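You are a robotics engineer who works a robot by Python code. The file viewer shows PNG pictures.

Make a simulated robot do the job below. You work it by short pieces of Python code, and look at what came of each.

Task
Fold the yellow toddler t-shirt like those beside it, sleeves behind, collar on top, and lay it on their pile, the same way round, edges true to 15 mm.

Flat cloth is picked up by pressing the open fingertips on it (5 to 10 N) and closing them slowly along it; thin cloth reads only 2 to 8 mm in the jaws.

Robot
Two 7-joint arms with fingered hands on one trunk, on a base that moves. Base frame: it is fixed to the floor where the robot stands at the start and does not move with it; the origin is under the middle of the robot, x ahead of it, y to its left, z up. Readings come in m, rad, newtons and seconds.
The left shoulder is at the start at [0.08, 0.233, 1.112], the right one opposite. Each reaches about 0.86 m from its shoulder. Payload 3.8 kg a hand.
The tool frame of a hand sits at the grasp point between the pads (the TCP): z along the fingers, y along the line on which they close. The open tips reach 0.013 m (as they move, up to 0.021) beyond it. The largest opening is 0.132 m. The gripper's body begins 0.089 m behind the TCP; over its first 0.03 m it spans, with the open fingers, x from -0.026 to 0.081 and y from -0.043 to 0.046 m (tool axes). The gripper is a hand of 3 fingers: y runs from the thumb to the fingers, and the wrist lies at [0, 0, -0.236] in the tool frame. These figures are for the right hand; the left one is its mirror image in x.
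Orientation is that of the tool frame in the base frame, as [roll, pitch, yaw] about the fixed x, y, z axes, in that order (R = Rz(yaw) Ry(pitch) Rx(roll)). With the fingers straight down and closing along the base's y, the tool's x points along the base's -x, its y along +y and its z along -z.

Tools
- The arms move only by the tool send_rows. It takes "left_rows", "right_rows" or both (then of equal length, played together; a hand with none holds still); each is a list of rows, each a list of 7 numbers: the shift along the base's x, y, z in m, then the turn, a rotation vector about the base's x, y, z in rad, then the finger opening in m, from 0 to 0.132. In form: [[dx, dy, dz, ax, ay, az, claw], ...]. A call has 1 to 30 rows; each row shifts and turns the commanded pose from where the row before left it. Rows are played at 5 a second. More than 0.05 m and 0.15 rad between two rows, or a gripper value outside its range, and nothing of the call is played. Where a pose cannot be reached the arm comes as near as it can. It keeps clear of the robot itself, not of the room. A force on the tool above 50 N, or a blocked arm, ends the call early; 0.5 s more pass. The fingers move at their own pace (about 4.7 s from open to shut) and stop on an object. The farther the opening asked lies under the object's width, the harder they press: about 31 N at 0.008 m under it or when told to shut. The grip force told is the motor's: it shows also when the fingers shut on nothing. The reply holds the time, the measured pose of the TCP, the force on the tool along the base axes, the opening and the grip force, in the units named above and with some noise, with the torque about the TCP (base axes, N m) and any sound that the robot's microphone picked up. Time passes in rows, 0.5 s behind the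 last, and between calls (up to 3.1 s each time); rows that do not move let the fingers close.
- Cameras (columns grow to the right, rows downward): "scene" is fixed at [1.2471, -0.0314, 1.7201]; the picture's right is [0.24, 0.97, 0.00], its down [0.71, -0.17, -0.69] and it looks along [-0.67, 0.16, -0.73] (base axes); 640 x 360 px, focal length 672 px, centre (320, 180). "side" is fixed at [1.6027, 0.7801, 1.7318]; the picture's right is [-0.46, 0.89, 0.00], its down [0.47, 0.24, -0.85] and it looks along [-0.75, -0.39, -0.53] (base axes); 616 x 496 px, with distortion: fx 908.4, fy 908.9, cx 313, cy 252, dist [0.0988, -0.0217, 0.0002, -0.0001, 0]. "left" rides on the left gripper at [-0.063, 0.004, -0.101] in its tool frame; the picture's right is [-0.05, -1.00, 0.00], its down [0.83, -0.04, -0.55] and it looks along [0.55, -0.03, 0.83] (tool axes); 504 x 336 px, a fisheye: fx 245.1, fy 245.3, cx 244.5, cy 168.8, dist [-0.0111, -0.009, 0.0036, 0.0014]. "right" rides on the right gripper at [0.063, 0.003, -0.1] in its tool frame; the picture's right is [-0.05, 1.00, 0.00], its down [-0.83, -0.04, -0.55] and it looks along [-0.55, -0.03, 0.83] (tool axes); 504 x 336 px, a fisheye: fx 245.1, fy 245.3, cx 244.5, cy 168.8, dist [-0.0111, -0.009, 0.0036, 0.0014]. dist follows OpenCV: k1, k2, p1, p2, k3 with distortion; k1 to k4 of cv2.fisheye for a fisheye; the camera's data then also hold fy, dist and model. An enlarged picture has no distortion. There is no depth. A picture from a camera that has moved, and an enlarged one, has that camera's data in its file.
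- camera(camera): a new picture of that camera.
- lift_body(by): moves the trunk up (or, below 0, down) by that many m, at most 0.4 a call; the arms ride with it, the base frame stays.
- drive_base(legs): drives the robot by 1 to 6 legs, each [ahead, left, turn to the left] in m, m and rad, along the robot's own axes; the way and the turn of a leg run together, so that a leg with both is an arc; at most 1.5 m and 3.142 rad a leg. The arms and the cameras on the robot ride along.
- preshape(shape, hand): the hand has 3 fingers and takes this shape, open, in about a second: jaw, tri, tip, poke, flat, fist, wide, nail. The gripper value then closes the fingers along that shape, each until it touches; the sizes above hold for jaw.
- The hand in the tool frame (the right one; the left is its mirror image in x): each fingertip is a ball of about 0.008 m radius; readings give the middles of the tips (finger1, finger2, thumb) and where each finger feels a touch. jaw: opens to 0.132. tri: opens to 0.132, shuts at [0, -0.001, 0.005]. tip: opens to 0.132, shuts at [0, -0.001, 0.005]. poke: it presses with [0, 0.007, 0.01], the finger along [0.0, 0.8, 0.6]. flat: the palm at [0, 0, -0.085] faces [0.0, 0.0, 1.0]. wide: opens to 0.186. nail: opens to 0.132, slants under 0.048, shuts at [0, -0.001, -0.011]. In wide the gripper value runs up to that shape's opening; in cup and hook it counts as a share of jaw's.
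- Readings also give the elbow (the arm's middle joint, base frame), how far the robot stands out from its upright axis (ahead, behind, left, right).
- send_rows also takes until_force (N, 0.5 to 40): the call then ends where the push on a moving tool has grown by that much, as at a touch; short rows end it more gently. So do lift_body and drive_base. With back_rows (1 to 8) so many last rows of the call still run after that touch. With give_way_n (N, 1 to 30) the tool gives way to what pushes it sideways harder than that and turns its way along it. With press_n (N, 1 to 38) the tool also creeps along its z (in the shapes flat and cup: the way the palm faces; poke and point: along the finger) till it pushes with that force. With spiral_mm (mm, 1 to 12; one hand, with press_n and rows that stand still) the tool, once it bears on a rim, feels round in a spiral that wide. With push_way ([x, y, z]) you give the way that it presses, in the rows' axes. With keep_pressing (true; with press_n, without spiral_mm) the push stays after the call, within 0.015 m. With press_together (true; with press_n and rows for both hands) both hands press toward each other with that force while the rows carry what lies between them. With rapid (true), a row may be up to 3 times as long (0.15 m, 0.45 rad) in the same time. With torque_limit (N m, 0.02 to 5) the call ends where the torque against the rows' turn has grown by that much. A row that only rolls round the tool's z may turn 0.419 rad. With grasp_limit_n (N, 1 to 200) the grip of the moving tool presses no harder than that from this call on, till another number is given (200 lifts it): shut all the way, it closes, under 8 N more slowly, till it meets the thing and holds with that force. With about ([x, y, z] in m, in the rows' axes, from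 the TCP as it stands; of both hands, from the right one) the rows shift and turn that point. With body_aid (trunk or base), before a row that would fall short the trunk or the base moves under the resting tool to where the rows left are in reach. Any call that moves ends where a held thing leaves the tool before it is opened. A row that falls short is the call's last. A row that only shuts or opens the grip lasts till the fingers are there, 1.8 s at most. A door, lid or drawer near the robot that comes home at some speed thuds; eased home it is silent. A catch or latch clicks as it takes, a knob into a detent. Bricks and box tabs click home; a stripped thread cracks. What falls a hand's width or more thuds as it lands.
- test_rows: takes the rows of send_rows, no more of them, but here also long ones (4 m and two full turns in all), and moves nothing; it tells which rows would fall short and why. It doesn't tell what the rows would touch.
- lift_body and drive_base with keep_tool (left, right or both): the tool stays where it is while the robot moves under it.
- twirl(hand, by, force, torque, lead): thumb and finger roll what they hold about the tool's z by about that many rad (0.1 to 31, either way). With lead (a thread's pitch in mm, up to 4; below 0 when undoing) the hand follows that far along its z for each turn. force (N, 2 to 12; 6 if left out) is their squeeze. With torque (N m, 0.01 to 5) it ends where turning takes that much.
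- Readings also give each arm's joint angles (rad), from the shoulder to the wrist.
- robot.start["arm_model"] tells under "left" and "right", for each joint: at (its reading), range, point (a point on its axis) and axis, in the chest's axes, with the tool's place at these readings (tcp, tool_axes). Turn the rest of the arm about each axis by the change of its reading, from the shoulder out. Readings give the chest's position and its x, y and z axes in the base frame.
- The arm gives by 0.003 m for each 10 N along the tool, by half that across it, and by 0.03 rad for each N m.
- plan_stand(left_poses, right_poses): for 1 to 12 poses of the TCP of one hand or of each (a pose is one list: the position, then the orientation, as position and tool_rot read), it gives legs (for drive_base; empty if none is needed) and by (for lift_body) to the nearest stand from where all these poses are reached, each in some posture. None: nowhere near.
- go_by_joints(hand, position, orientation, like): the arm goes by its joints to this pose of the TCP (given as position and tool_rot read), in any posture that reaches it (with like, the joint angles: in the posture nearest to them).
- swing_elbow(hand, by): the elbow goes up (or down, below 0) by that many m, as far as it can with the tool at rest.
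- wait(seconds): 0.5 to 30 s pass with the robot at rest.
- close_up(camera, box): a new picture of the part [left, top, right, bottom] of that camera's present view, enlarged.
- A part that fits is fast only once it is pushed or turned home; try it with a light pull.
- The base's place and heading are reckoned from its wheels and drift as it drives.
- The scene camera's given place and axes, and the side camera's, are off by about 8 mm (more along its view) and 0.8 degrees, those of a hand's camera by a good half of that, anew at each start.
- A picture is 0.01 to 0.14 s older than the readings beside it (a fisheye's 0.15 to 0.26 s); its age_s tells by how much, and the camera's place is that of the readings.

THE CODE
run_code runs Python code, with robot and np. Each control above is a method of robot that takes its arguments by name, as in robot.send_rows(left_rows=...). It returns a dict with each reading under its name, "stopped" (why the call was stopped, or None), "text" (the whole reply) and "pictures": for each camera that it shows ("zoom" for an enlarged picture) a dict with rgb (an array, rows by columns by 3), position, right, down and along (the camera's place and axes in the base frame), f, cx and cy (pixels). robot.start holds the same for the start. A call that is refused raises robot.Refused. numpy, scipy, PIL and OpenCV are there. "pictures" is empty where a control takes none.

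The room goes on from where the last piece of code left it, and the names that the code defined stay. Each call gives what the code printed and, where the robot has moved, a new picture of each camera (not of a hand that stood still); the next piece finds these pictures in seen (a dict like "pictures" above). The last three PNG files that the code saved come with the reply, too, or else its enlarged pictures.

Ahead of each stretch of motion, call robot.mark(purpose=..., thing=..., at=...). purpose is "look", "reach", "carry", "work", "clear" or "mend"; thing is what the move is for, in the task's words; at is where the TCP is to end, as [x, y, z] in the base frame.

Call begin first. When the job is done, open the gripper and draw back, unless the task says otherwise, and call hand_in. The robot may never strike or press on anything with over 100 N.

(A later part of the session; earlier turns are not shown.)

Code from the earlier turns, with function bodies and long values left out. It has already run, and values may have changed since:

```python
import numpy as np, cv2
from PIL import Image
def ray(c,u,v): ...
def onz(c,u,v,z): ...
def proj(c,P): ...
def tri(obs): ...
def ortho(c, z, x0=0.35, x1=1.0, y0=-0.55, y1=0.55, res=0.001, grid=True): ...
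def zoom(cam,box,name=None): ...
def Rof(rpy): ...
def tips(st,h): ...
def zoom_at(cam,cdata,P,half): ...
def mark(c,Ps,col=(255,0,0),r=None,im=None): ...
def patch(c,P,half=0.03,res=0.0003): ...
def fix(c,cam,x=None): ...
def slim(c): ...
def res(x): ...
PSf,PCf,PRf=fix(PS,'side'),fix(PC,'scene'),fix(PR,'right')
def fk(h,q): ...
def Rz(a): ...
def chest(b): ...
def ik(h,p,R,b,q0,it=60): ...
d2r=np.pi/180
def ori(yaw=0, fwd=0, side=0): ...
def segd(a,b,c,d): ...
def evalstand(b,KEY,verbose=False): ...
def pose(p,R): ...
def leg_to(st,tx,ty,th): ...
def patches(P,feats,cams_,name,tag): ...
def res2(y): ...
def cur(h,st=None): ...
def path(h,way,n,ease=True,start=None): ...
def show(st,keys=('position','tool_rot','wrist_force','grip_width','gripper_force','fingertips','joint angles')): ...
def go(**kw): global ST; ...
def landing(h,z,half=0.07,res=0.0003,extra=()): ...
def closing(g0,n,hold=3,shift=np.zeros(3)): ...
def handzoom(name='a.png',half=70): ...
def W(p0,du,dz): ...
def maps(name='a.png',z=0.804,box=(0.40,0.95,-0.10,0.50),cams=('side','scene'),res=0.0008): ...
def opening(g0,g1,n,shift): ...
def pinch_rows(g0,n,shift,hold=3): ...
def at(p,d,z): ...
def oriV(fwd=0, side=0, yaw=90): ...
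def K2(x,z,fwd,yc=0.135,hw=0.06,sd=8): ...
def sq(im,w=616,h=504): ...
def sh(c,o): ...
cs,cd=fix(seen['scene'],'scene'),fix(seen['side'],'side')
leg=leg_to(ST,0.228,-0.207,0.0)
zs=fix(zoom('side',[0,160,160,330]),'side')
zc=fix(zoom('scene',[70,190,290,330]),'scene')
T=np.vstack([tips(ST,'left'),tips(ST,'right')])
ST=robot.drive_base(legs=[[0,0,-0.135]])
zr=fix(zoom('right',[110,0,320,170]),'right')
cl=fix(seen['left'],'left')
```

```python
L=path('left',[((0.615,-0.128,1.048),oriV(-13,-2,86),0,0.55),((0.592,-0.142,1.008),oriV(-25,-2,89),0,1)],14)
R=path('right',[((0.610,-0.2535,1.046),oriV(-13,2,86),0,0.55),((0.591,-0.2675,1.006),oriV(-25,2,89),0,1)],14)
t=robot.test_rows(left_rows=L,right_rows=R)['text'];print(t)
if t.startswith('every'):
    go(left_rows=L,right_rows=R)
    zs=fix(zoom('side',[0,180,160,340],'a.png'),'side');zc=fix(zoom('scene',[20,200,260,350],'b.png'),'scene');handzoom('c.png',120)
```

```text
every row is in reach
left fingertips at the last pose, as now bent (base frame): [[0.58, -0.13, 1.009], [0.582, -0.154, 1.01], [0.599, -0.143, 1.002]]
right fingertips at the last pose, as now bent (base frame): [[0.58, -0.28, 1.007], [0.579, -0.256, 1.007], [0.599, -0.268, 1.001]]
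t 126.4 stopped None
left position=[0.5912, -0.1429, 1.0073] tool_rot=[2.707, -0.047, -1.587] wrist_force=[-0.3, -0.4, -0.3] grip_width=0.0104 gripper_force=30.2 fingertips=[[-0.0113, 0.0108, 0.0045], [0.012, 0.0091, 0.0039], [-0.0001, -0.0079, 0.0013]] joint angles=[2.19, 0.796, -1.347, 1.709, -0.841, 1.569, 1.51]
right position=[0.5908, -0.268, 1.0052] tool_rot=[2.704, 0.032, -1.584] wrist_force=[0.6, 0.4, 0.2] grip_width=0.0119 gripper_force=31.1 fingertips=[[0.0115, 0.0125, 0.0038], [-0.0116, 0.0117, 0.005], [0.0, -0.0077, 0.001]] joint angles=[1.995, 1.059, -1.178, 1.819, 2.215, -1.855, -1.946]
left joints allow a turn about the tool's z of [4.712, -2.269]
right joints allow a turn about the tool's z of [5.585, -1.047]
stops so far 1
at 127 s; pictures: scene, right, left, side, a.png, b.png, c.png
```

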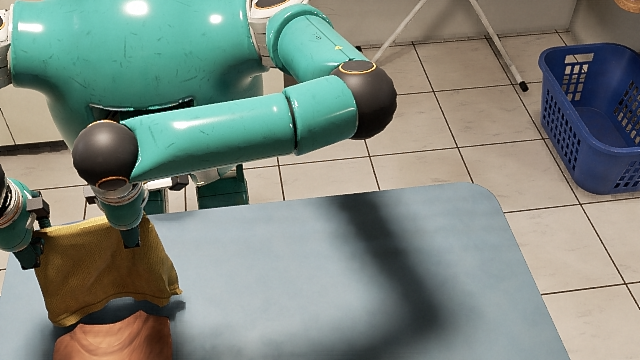

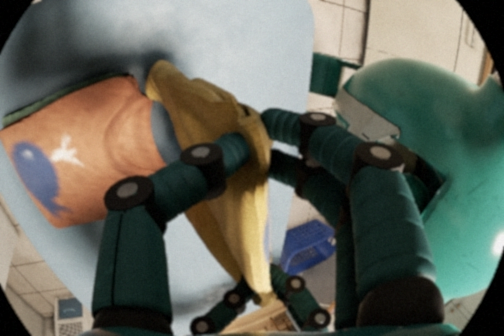

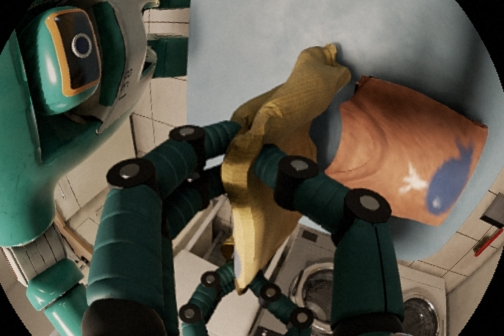

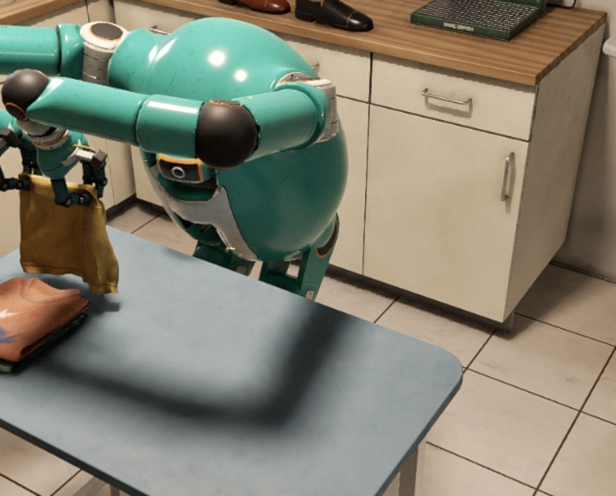

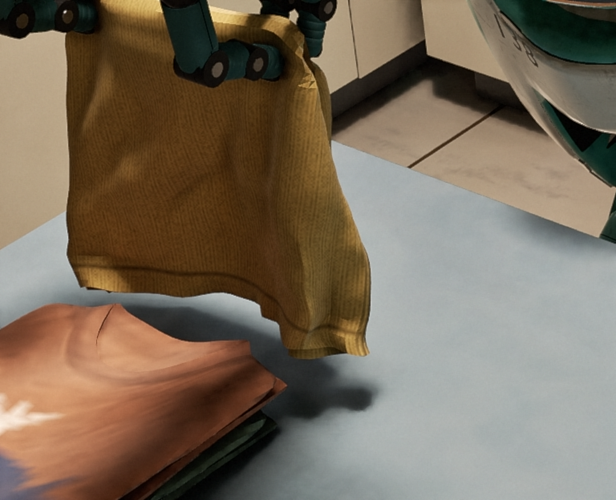

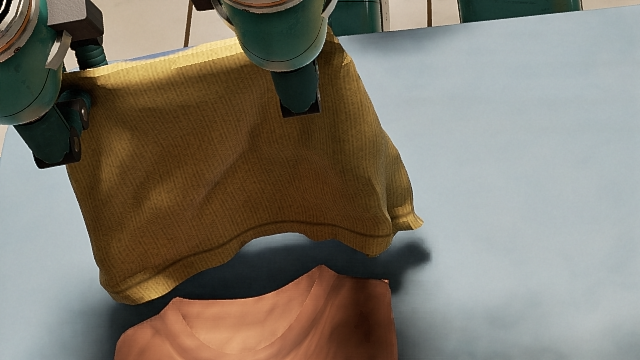

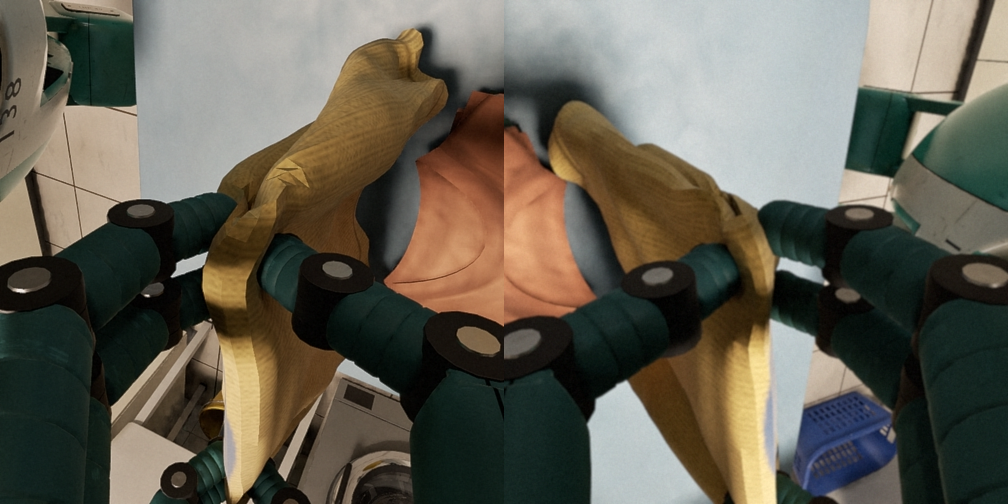

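```python
print('R bottom',tri([(zs,79,287),(zc,107,296)]),'R edge',tri([(zs,68,255),(zc,98,280)]))
print('L outer',tri([(zs,368,354),(zc,424,223)]),'L low',tri([(zs,288,356),(zc,372,257)]))
print('pile tip',tri([(zs,248,341),(zc,323,265)]),tri([(zs,117,304),(zc,176,298)]),'shoulder',tri([(zs,274,377),(zc,388,280)]))
print('top L',tri([(zs,305,45),(zc,333,35)]))
```

```text
R bottom (array([ 0.6066, -0.2997,  0.8192]), [0.0017, 0.0017]) R edge (array([ 0.6114, -0.2982,  0.8447]), [0.0017, 0.0017])
L outer (array([ 0.6078, -0.0925,  0.8354]), [0.001, 0.001]) L low (array([ 0.6298, -0.1283,  0.8379]), [0.0005, 0.0005])
pile tip (array([ 0.626 , -0.1597,  0.8354]), [0.0001, 0.0001]) (array([ 0.6265, -0.2529,  0.8323]), [0.0003, 0.0003]) shoulder (array([ 0.6521, -0.1196,  0.8409]), [0.0007, 0.0007])
top L (array([ 0.5936, -0.1186,  1.0158]), [0.0009, 0.0009])
at 127 s; pictures: none, as the robot has not moved
```

```python
L=path('left',[((0.635,-0.1425,0.991),oriV(-27,-2,89),0,0.2),((0.705,-0.143,0.944),oriV(-27,-2,89),0,0.56),((0.785,-0.144,0.884),oriV(-22,-3,89),0,1)],24)
R=path('right',[((0.634,-0.2675,0.991),oriV(-27,2,89),0,0.2),((0.704,-0.268,0.944),oriV(-27,2,89),0,0.56),((0.784,-0.269,0.884),oriV(-22,2,89),0,1)],24)
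t=robot.test_rows(left_rows=L,right_rows=R)['text'];print(t)
if t.startswith('every'):
    go(left_rows=L,right_rows=R)
    zs=fix(zoom('side',[0,250,140,385],'a.png'),'side');zl=fix(zoom('left',[60,30,330,290]),'left');zr=fix(zoom('right',[170,30,440,290]),'right')
    Image.fromarray(np.hstack([zl['rgb'],zr['rgb']])).save('b.png')
    Image.fromarray(np.hstack([ortho(c,0.85,0.56,0.88,-0.36,-0.06,0.0006) for c in(zl,zr,zs)])).save('c.png')
```

```text
every row is in reach
left fingertips at the last pose, as now bent (base frame): [[0.774, -0.131, 0.884], [0.775, -0.155, 0.885], [0.793, -0.144, 0.881]]
right fingertips at the last pose, as now bent (base frame): [[0.771, -0.28, 0.885], [0.772, -0.256, 0.884], [0.791, -0.269, 0.881]]
t 132.3 stopped None
left position=[0.7859, -0.1436, 0.8844] tool_rot=[2.761, -0.058, -1.59] wrist_force=[-0.6, -1.6, -0.2] grip_width=0.0104 gripper_force=30.6 fingertips=[[-0.0116, 0.0115, 0.0038], [0.012, 0.0091, 0.0039], [-0.0001, -0.0079, 0.0013]] joint angles=[2.018, 0.483, -1.473, 0.808, -1.087, 1.696, 0.857]
right position=[0.7836, -0.2682, 0.8846] tool_rot=[2.756, 0.024, -1.588] wrist_force=[-0.1, 1.4, 0.6] grip_width=0.0113 gripper_force=30.9 fingertips=[[0.0115, 0.0125, 0.0038], [-0.0117, 0.0126, 0.0045], [0.0, -0.0077, 0.001]] joint angles=[1.991, 0.585, -1.473, 0.805, 1.948, -1.812, -2.604]
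left joints allow a turn about the tool's z of [3.84, -2.269]
right joints allow a turn about the tool's z of [5.76, -0.349]
stops so far 1
at 132 s; pictures: scene, right, left, side, a.png, b.png, c.png
```

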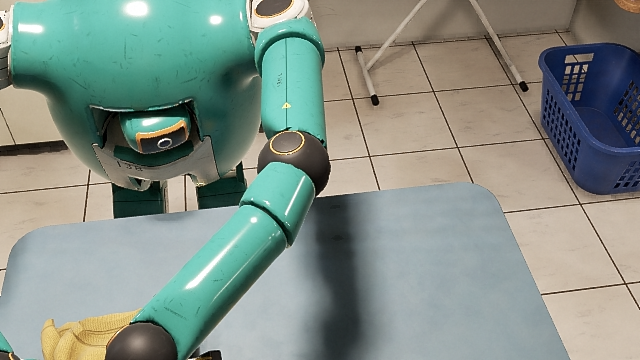

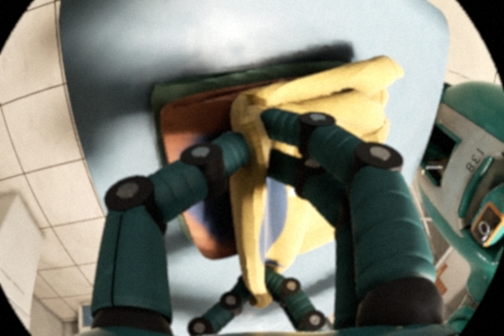

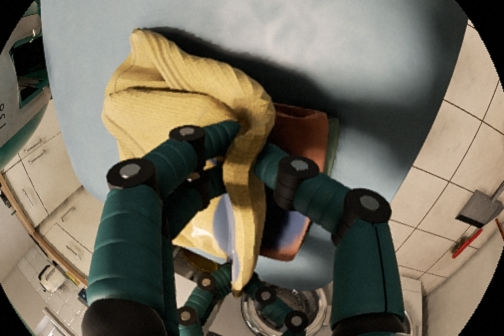

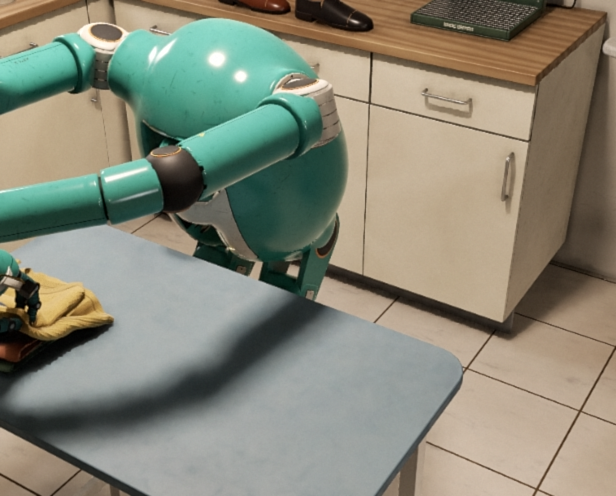

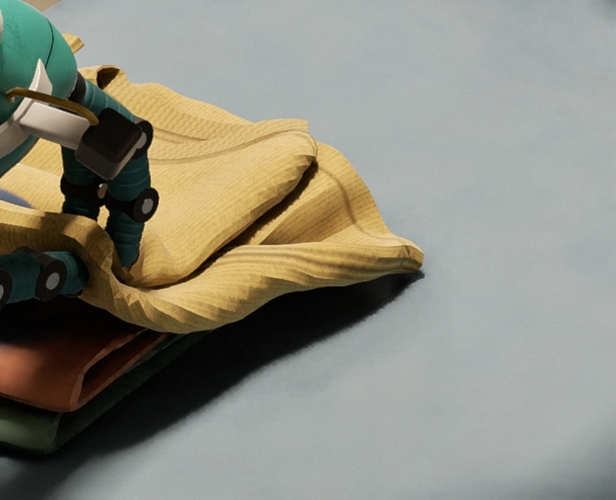

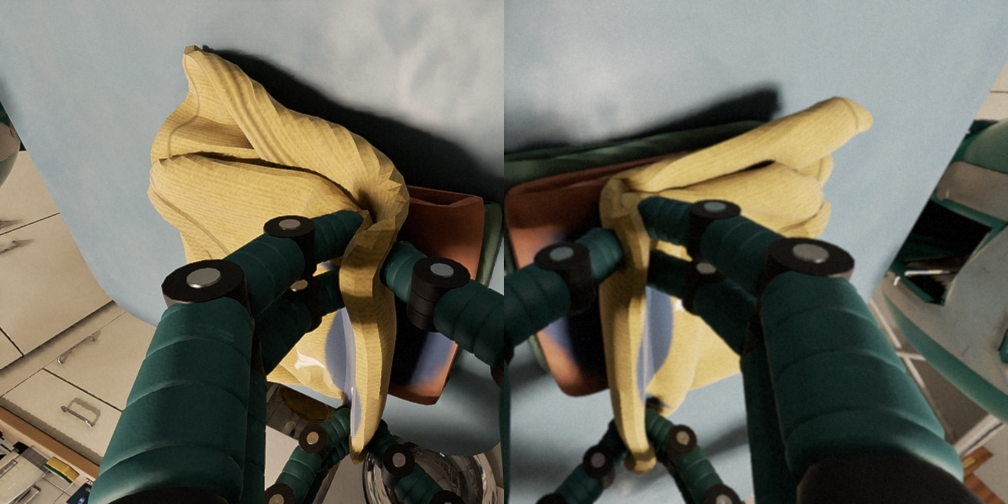

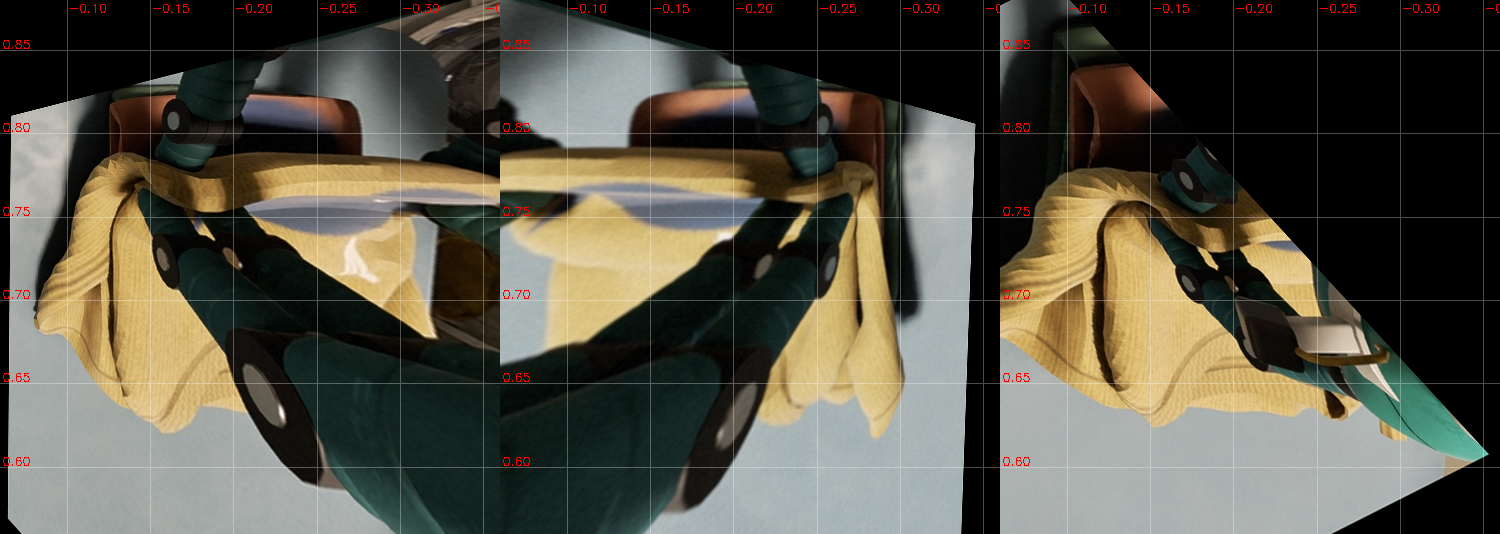

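```python
L=path('left',[((0.803,-0.146,0.866),oriV(-21,-3,89),0)],6);R=path('right',[((0.803,-0.269,0.867),oriV(-21,2,89),0)],6)
t=robot.test_rows(left_rows=L,right_rows=R)['text'];print(t)
if t.startswith('every'):
    go(left_rows=L,right_rows=R)
    zs=fix(zoom('side',[0,250,140,385],'a.png'),'side');zl=fix(zoom('left',[60,30,330,290]),'left');zr=fix(zoom('right',[170,30,440,290]),'right')
    Image.fromarray(np.hstack([zl['rgb'],zr['rgb']])).save('b.png')
    Image.fromarray(np.hstack([ortho(c,0.85,0.56,0.88,-0.36,-0.06,0.0006) for c in(zl,zr,zs)])).save('c.png')
```

```text
every row is in reach
left fingertips at the last pose, as now bent (base frame): [[0.79, -0.133, 0.866], [0.792, -0.157, 0.867], [0.81, -0.146, 0.862]]
right fingertips at the last pose, as now bent (base frame): [[0.791, -0.281, 0.867], [0.791, -0.257, 0.867], [0.811, -0.269, 0.863]]
t 134.2 stopped None
left position=[0.8027, -0.1459, 0.8659] tool_rot=[2.768, -0.059, -1.583] wrist_force=[-0.8, -1.1, 0.4] grip_width=0.0104 gripper_force=30.5 fingertips=[[-0.0116, 0.0115, 0.0038], [0.012, 0.0091, 0.0039], [-0.0001, -0.0079, 0.0013]] joint angles=[2.0, 0.398, -1.485, 0.627, -1.108, 1.707, 0.761]
right position=[0.8034, -0.269, 0.8671] tool_rot=[2.773, 0.03, -1.588] wrist_force=[-0.9, 1.0, 1.8] grip_width=0.0113 gripper_force=31.3 fingertips=[[0.0115, 0.0125, 0.0038], [-0.0117, 0.0126, 0.0045], [-0.0004, -0.0092, 0.0013]] joint angles=[1.976, 0.485, -1.478, 0.6, 1.909, -1.808, -2.719]
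left joints allow a turn about the tool's z of [3.665, -2.269]
right joints allow a turn about the tool's z of [5.76, -0.175]
stops so far 1
at 135 s; pictures: scene, right, left, side, a.png, b.png, c.png
```

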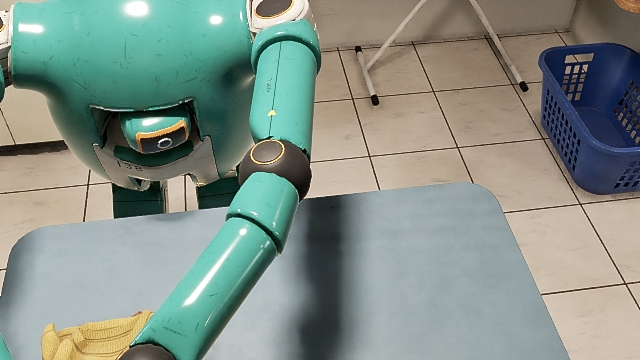

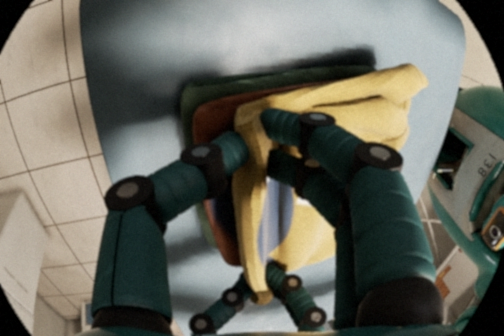

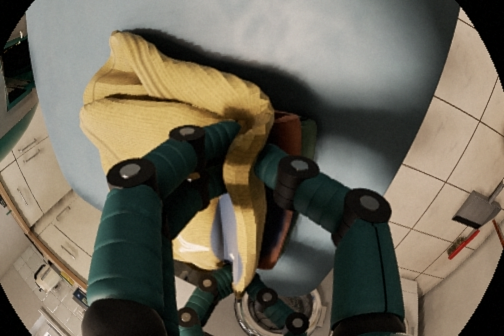

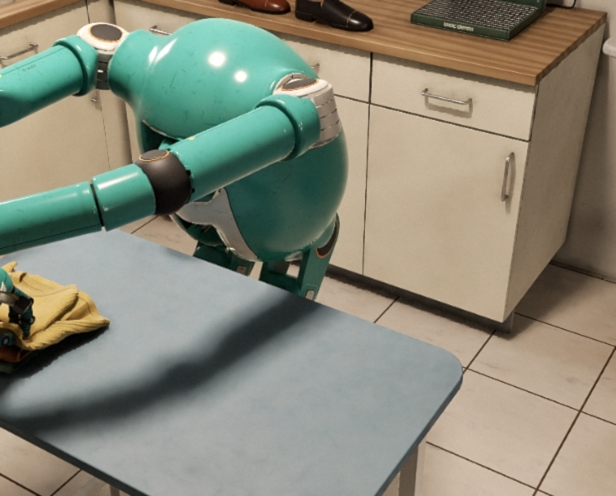

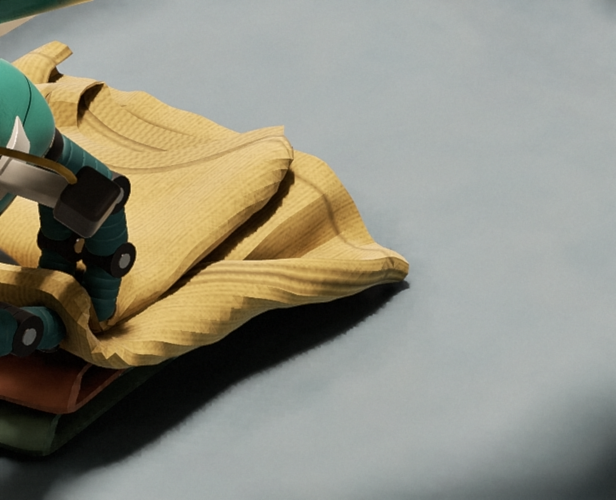

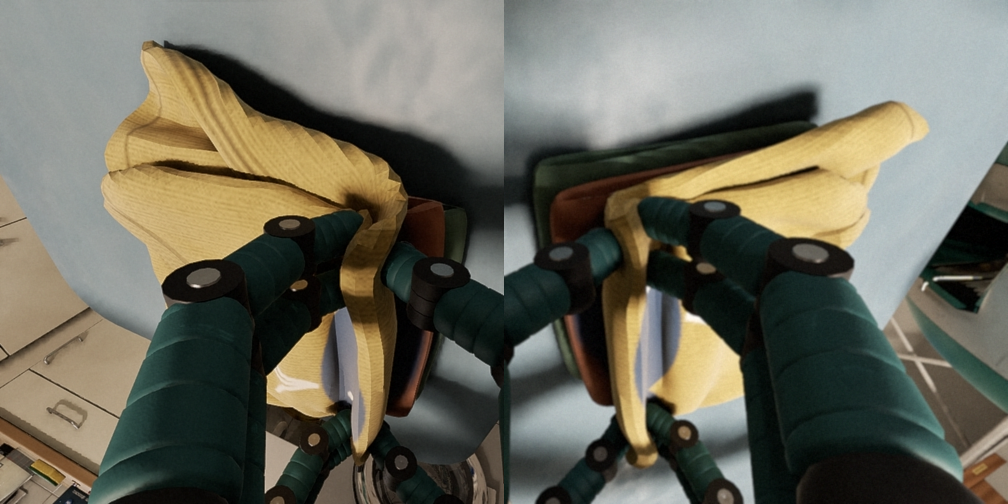

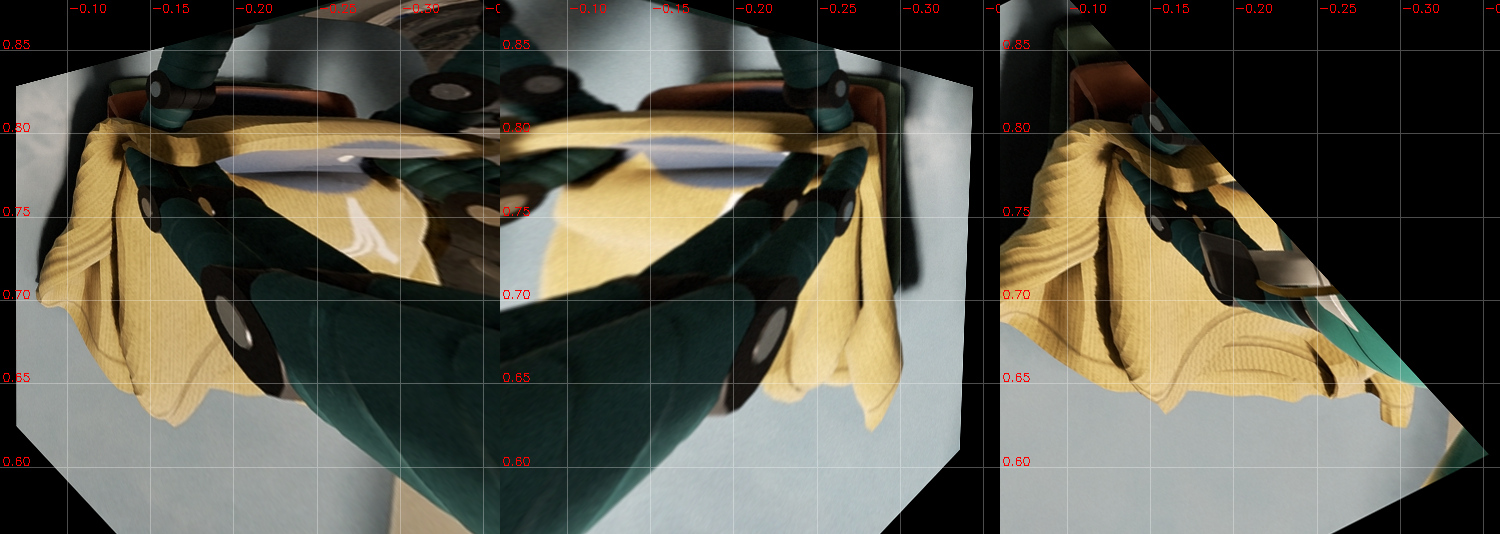

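```python
robot.mark(purpose='clear',thing='folded yellow t-shirt',at=[0.70,-0.31,0.97])
L=path('left',[((0.806,-0.146,0.871),oriV(-19,-3,89),0.026,0.2),((0.808,-0.145,0.90),oriV(-16,-3,89),0.045,0.42),((0.765,-0.115,0.955),oriV(-5,-3,89),0.07,0.72),((0.70,-0.085,0.97),oriV(0,-3,89),0.09,1)],22)
R=path('right',[((0.806,-0.269,0.872),oriV(-19,2,89),0.026,0.2),((0.808,-0.270,0.90),oriV(-16,2,89),0.045,0.42),((0.765,-0.29,0.955),oriV(-5,2,89),0.07,0.72),((0.70,-0.31,0.97),oriV(0,2,89),0.09,1)],22)
t=robot.test_rows(left_rows=L,right_rows=R)['text'];print(t)
def pileviews(z=0.85,half=100):
    global zs,zc,zl,zr
    zs=fix(zoom('side',[0,250,140,385]),'side');zc=fix(zoom('scene',[20,270,220,360]),'scene')
    P=np.array([0.72,-0.195,0.85]);out=[]
    for h in('left','right'):
        c=fix(robot.camera(camera=h)['pictures'][h],h);out.append(fix(zoom_at(h,c,P,half),h))
    zl,zr=out
    Image.fromarray(np.vstack([np.hstack([sq(zs['rgb'],640),sq(zc['rgb'],640)]),np.hstack([sq(zl['rgb'],640),sq(zr['rgb'],640)])])).save('a.png')
    Image.fromarray(np.hstack([ortho(c,z,0.57,0.87,-0.34,-0.04,0.0006) for c in(zl,zr,zc)])).save('b.png')
if t.startswith('every'):
    go(left_rows=L,right_rows=R);pileviews()
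```

```text
every row is in reach
left fingertips at the last pose, as now bent (base frame): [[0.689, -0.073, 0.966], [0.69, -0.097, 0.967], [0.708, -0.085, 0.969]]
right fingertips at the last pose, as now bent (base frame): [[0.688, -0.322, 0.965], [0.689, -0.298, 0.965], [0.71, -0.31, 0.969]]
t 140.1 stopped None
left position=[0.7001, -0.0851, 0.9701] tool_rot=[-3.136, -0.053, -1.592] wrist_force=[-0.4, -0.3, -0.2] grip_width=0.0876 gripper_force=0.0 fingertips=[[-0.0127, 0.0515, 0.0058], [0.0125, 0.0514, 0.0052], [-0.0002, -0.0544, 0.0043]] joint angles=[2.229, 0.988, -1.48, 1.847, -1.237, 1.438, 1.429]
right position=[0.7001, -0.3104, 0.9698] tool_rot=[-3.136, 0.032, -1.587] wrist_force=[0.0, -0.1, 0.3] grip_width=0.087 gripper_force=0.0 fingertips=[[0.0117, 0.0523, 0.0049], [-0.0123, 0.0517, 0.0044], [0.0004, -0.0541, 0.0048]] joint angles=[2.101, 1.18, -1.395, 1.817, 1.861, -1.541, -2.159]
left joints allow a turn about the tool's z of [4.363, -1.571]
right joints allow a turn about the tool's z of [5.585, -0.873]
stops so far 1
at 140 s; pictures: scene, right, left, side, a.png, b.png
```

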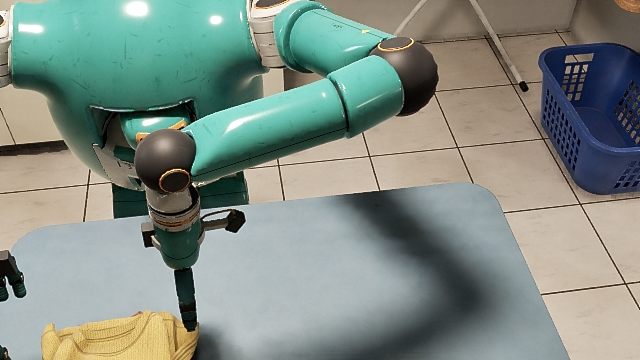

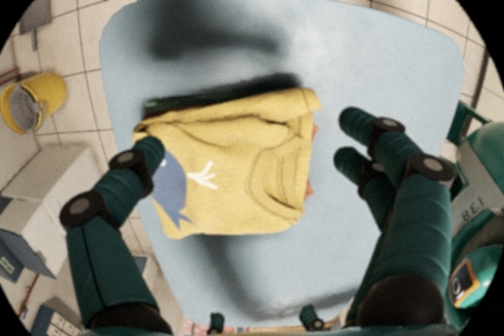

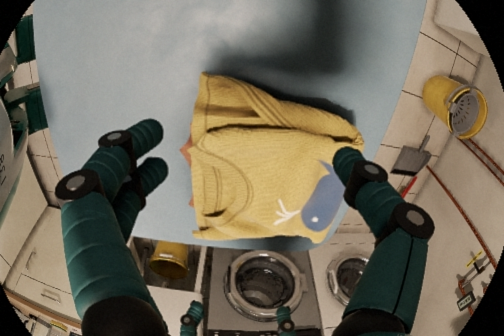

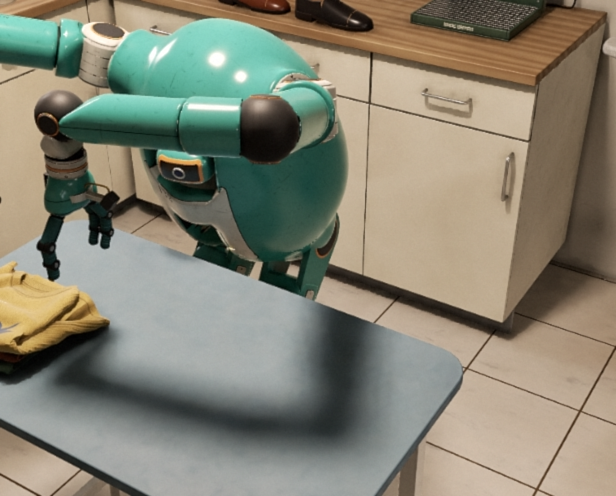

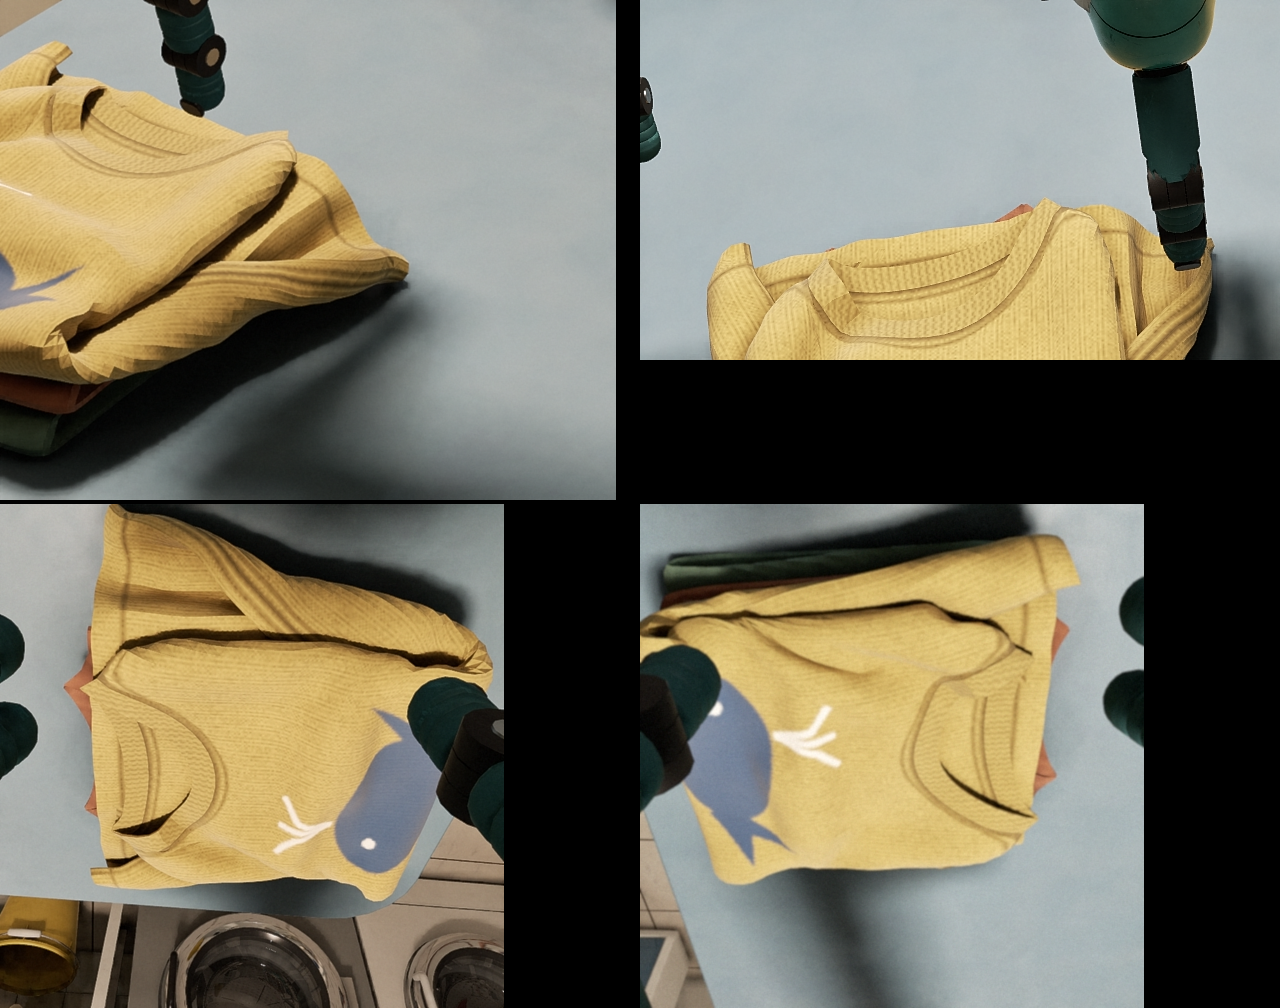

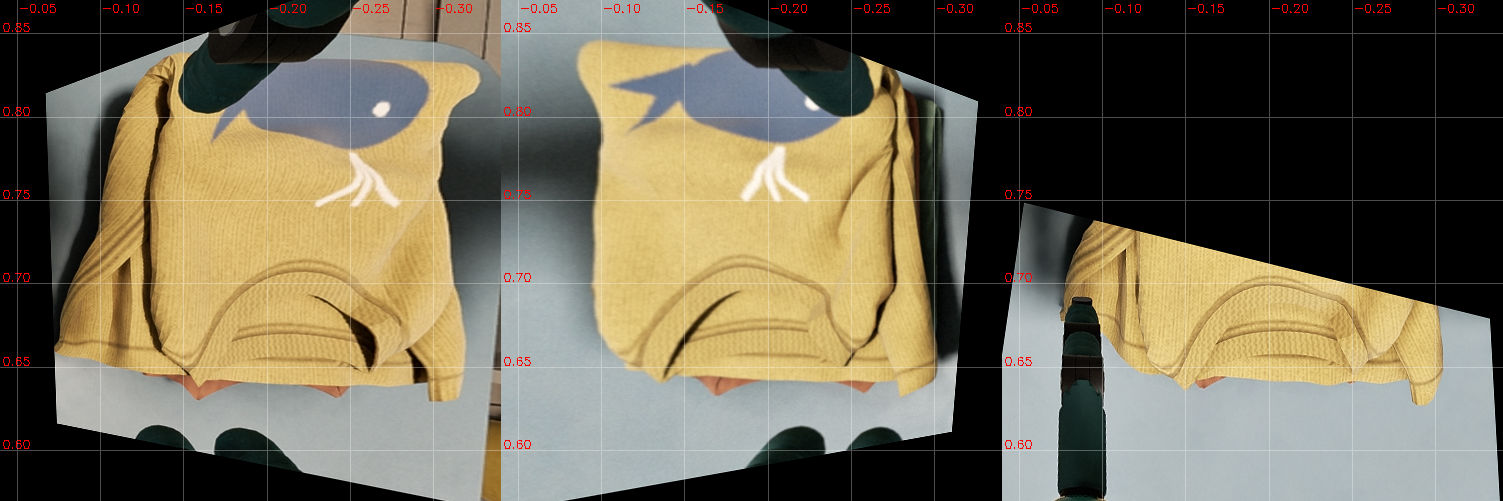

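```python
za=fix(zoom('side',[30,275,133,358]),'side');zb=fix(zoom('left',[180,60,290,170]),'left');zd=fix(zoom('scene',[120,295,227,355]),'scene');ze=fix(zoom('right',[250,150,330,240]),'right')
Image.fromarray(np.vstack([np.hstack([sq(za['rgb'],640),sq(zd['rgb'],640)]),np.hstack([sq(zb['rgb'],640),sq(ze['rgb'],640)])])).save('a.png')
T=np.vstack([tips(ST,'left'),tips(ST,'right')])
z5=fix(zoom('side',[20,190,140,290]),'side');Image.fromarray(mark(z5,T,r=0.008)).save('b.png')
```

```text
at 140 s; pictures: a.png, b.png
```

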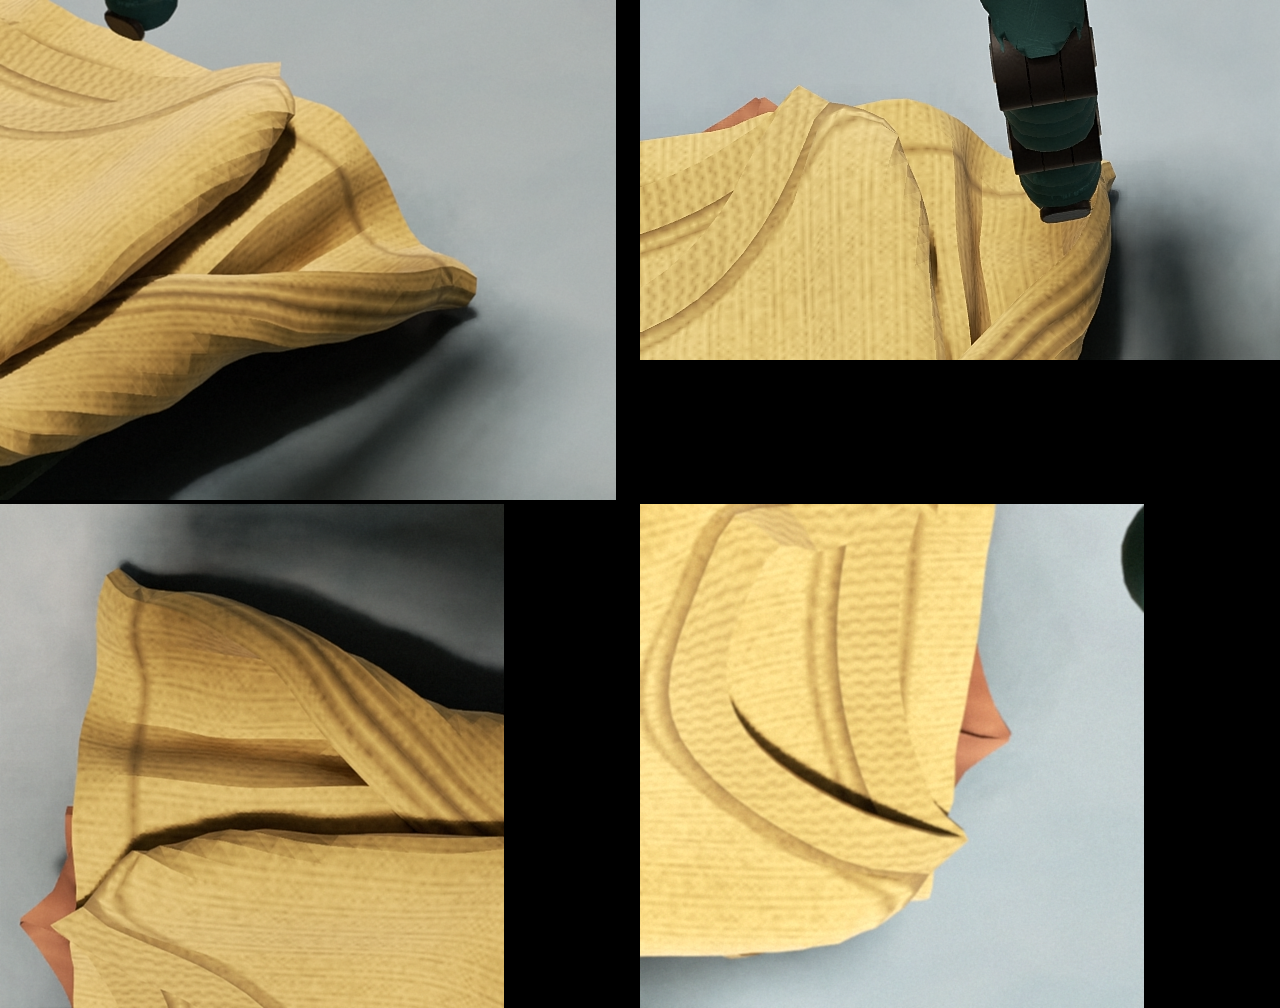

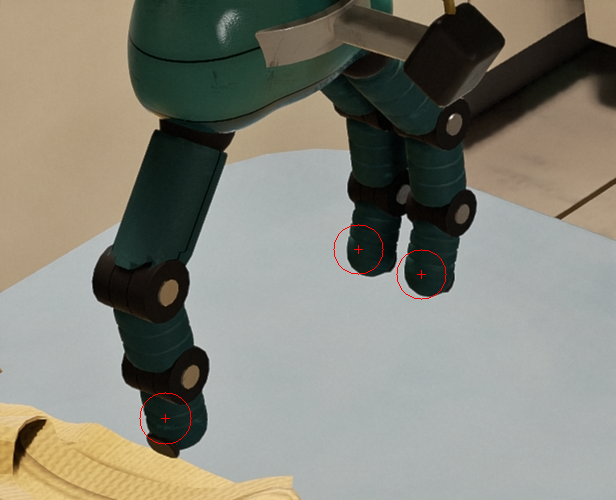

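```python
print('neck L',tri([(za,279,63),(zd,160,87)]))
print('shoulder corner',tri([(za,294,110),(zd,256,135)]))
print('corner',tri([(za,476,288),(zd,472,163)]))
print('pile tip by scene',onz(zd,116,97,0.8354),'left',onz(zb,21,419,0.8354),'right',onz(ze,371,231,0.8354))
n=tri([(za,279,63),(zd,160,87)])[0];print('neck by left',onz(zb,52,421,n[2]),'right',onz(ze,325,334,n[2]))
print('corner left+side',tri([(za,476,288),(sh(zb,np.array([-0.002,0.004,0])),112,68)]))
zb2=sh(zb,np.array([-0.002,0.004,0]))
print('seam at cone',tri([(za,215,273),(zb2,365,281),(zd,333,343)]))
print('hem stitch at pile edge',tri([(za,320,148),(zb2,133,290),(zd,300,148)]))
print('L thumb',tri([(z5,180,424),(zd,422,183)]),T[2])
for u,v in[(180,322),(260,326),(400,335)]:print(onz(zb2,u,v,0.858))
```

```text
neck L (array([ 0.6406, -0.1487,  0.8556]), [0.0001, 0.0001])
shoulder corner (array([ 0.6628, -0.1256,  0.8598]), [0.0007, 0.0007])
corner (array([ 0.6525, -0.0768,  0.8093]), [0.001, 0.001])
pile tip by scene [ 0.6266 -0.1626  0.8354] left [ 0.6262 -0.1679  0.8354] right [ 0.6286 -0.1563  0.8354]
neck by left [ 0.6398 -0.1551  0.8556] right [ 0.6425 -0.1426  0.8556]
corner left+side (array([ 0.6509, -0.0795,  0.8064]), [0.0002, 0.0002])
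seam at cone (array([ 0.7142, -0.1154,  0.8416]), [0.0012, 0.0019, 0.0015])
hem stitch at pile edge (array([ 0.6606, -0.118 ,  0.8482]), [0.0013, 0.0017, 0.0019])
L thumb (array([ 0.7559, -0.0805,  0.9659]), [0.001, 0.001]) [ 0.7545 -0.0863  0.9661]
[ 0.6708 -0.1214  0.858 ]
[ 0.6892 -0.1219  0.858 ]
[ 0.7217 -0.1231  0.858 ]
at 140 s; pictures: none, as the robot has not moved
```

```python
def spheres(h,p,R,g):
    m=1 if h=='right' else -1;S=[]
    for sy,xs in((1,(-0.012,0.012)),(-1,(0,))):
        for xx in xs:
            ch=np.array([(g/2+0.0085,0.005),(g/2+0.026,-0.012),(g*0.35+0.04,-0.04),(0.028,-0.09)])
            for s in np.linspace(0,3,13):
                yy,zz=[np.interp(s,range(4),ch[:,i]) for i in(0,1)];S.append((xx,sy*yy,zz,0.009 if s<0.5 else 0.011))
    S+=[(0,0.02,-0.11,0.03),(0,-0.02,-0.11,0.03),(0,0,-0.15,0.04),(0,0,-0.19,0.04),(0,0,-0.236,0.048),(m*0.066,0,-0.105,0.022),(m*0.045,0,-0.125,0.015),(-m*0.042,0,-0.15,0.02)]
    S=np.array(S);return np.array(p)+S[:,:3]@R.T,S[:,3]
def gap(l,r):
    A,a=spheres('left',*l[:3]);B,b=spheres('right',*r[:3])
    return round(float((np.linalg.norm(A[:,None]-B[None],axis=2)-a[:,None]-b[None]).min()),3)
def low(h,w):A,a=spheres(h,*w[:3]);return round(float((A[:,2]-a).min()),3)
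oL=np.array([0.001,0.006,0]);oR=np.array([-0.002,-0.003,0])
Lpre=((0.625,-0.035,0.885),oriV(30,-30,-20),0.022)
Lg=((0.667,-0.086,0.826),oriV(30,-28,-20),0.022)
L1=((0.664,-0.098,0.872),oriV(32,-22,-10),0)
L2=((0.660,-0.133,0.884),oriV(35,-12,2),0)
L3=((0.657,-0.160,0.872),oriV(37,-4,10),0)
Rg=((0.687,-0.133,0.867),oriV(0,-10,0),0.028)
Rup=((0.705,-0.170,0.925),oriV(-12,35,0),0)
Rmid=((0.690,-0.145,0.905),oriV(-20,35,0),0)
print(gap(Lpre,Rg),[gap(l,Rup) for l in(Lpre,Lg,L1,L2,L3)],gap(L3,Rmid),low('left',Lg),low('left',L3))
b=ST['robot x, y, heading']
for l,r in[(Lpre,Rg),(Lg,Rup),(L3,Rup)]:evalstand(b,[(l[0],l[1],r[0],r[1])],True)
print(spheres('left',*Lg)[0][[0,13,26]],spheres('right',*Rg)[0][[0,13,26]])
```

```text
0.039 [0.111, 0.076, 0.047, 0.028, 0.028] 0.012 0.801 0.851
[0.1575 0.     0.02   0.4511 0.1124 0.3892 0.2547 0.4691] [ 1.72  1.43 -1.45  2.49 -2.5   1.17  0.36] [ 2.1   0.56 -1.51  1.63  1.68 -1.56 -0.2 ]
[0.     0.     0.0365 0.683  0.1334 0.3308 0.2593 0.4737] [ 1.8   1.08 -1.66  2.48 -2.64  1.17  0.45] [ 1.75  0.95 -1.11  1.61  2.09 -1.32 -0.79]
[0.     0.     0.3076 0.683  0.0716 0.2887 0.3332 0.4737] [ 2.22  0.55 -1.7   2.21 -2.09  1.52  0.98] [ 1.75  0.95 -1.11  1.61  2.09 -1.32 -0.79]
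[[ 0.685  -0.0713  0.8234]
 [ 0.6655 -0.0693  0.8096]
 [ 0.6637 -0.1058  0.8278]] [[ 0.699  -0.1117  0.8582]
 [ 0.675  -0.1117  0.8582]
 [ 0.687  -0.156   0.866 ]]
at 140 s; pictures: none, as the robot has not moved
```

```python
Lpre=(np.array([0.665,-0.025,0.885]),oriV(10,-14,-15),0.022)
Rpre=(np.array([0.687,-0.133,0.905]),oriV(0,-8,0),0.028)
print(gap(Lpre,Rpre),gap(Lpre,Rg))
L=path('left',[((0.675,-0.03,0.935),oriV(4,-9,42),0.05,0.5),(Lpre[0]-oL,Lpre[1],0.022,1)],22)
R=path('right',[((0.695,-0.235,0.955),oriV(0,0,46),0.055,0.5),(Rpre[0]-oR,Rpre[1],0.028,1)],22)
t=robot.test_rows(left_rows=L,right_rows=R)['text'];print(t)
robot.mark(purpose='mend',thing='folded yellow t-shirt: lift its left shoulder off the loose hem flap',at=[0.689,-0.13,0.867])
if t.startswith('every'):
    go(left_rows=L,right_rows=R)
    zr=fix(zoom('right',[150,60,370,280]),'right');zl=fix(zoom('left',[200,40,440,280]),'left');zs=fix(zoom('side',[0,240,150,370]),'side');zc=fix(zoom('scene',[90,255,270,357]),'scene')
    T=np.vstack([tips(ST,'left')+oL,tips(ST,'right')+oR])
    Image.fromarray(np.vstack([np.hstack([sq(mark(zs,T,r=0.008),640),sq(mark(zc,T,r=0.008),640)]),np.hstack([sq(zl['rgb'],640),sq(zr['rgb'],640)])])).save('a.png')
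    Image.fromarray(ortho(zr,0.858,0.6,0.8,-0.24,-0.04,0.0004)).save('b.png')
```

```text
0.012 0.008
every row is in reach
left fingertips at the last pose, as now bent (base frame): [[0.689, 0.015, 0.873], [0.667, 0.02, 0.868], [0.651, -0.083, 0.892]]
right fingertips at the last pose, as now bent (base frame): [[0.678, -0.079, 0.893], [0.702, -0.079, 0.893], [0.689, -0.184, 0.908]]
t 144.9 stopped None
left position=[0.6638, -0.0303, 0.8848] tool_rot=[-2.943, 0.232, 2.932] wrist_force=[-0.4, -0.2, 0.3] grip_width=0.022 gripper_force=0.1 fingertips=[[-0.0127, 0.0184, 0.0047], [0.0122, 0.0194, 0.0046], [0.0002, -0.0202, 0.004]] joint angles=[1.962, 1.286, -1.47, 2.337, -1.695, 1.134, -0.133]
right position=[0.6891, -0.1297, 0.9047] tool_rot=[-3.006, 0.003, 3.14] wrist_force=[0.0, -0.2, 0.5] grip_width=0.027 gripper_force=0.1 fingertips=[[0.0123, 0.0213, 0.0051], [-0.0126, 0.0218, 0.0061], [0.0, -0.0227, 0.0039]] joint angles=[2.265, 0.588, -1.621, 1.627, 1.845, -1.447, -0.244]
left joints allow a turn about the tool's z of [2.793, -3.142]
right joints allow a turn about the tool's z of [3.84, -2.793]
stops so far 1
at 145 s; pictures: scene, right, left, side, a.png, b.png
```

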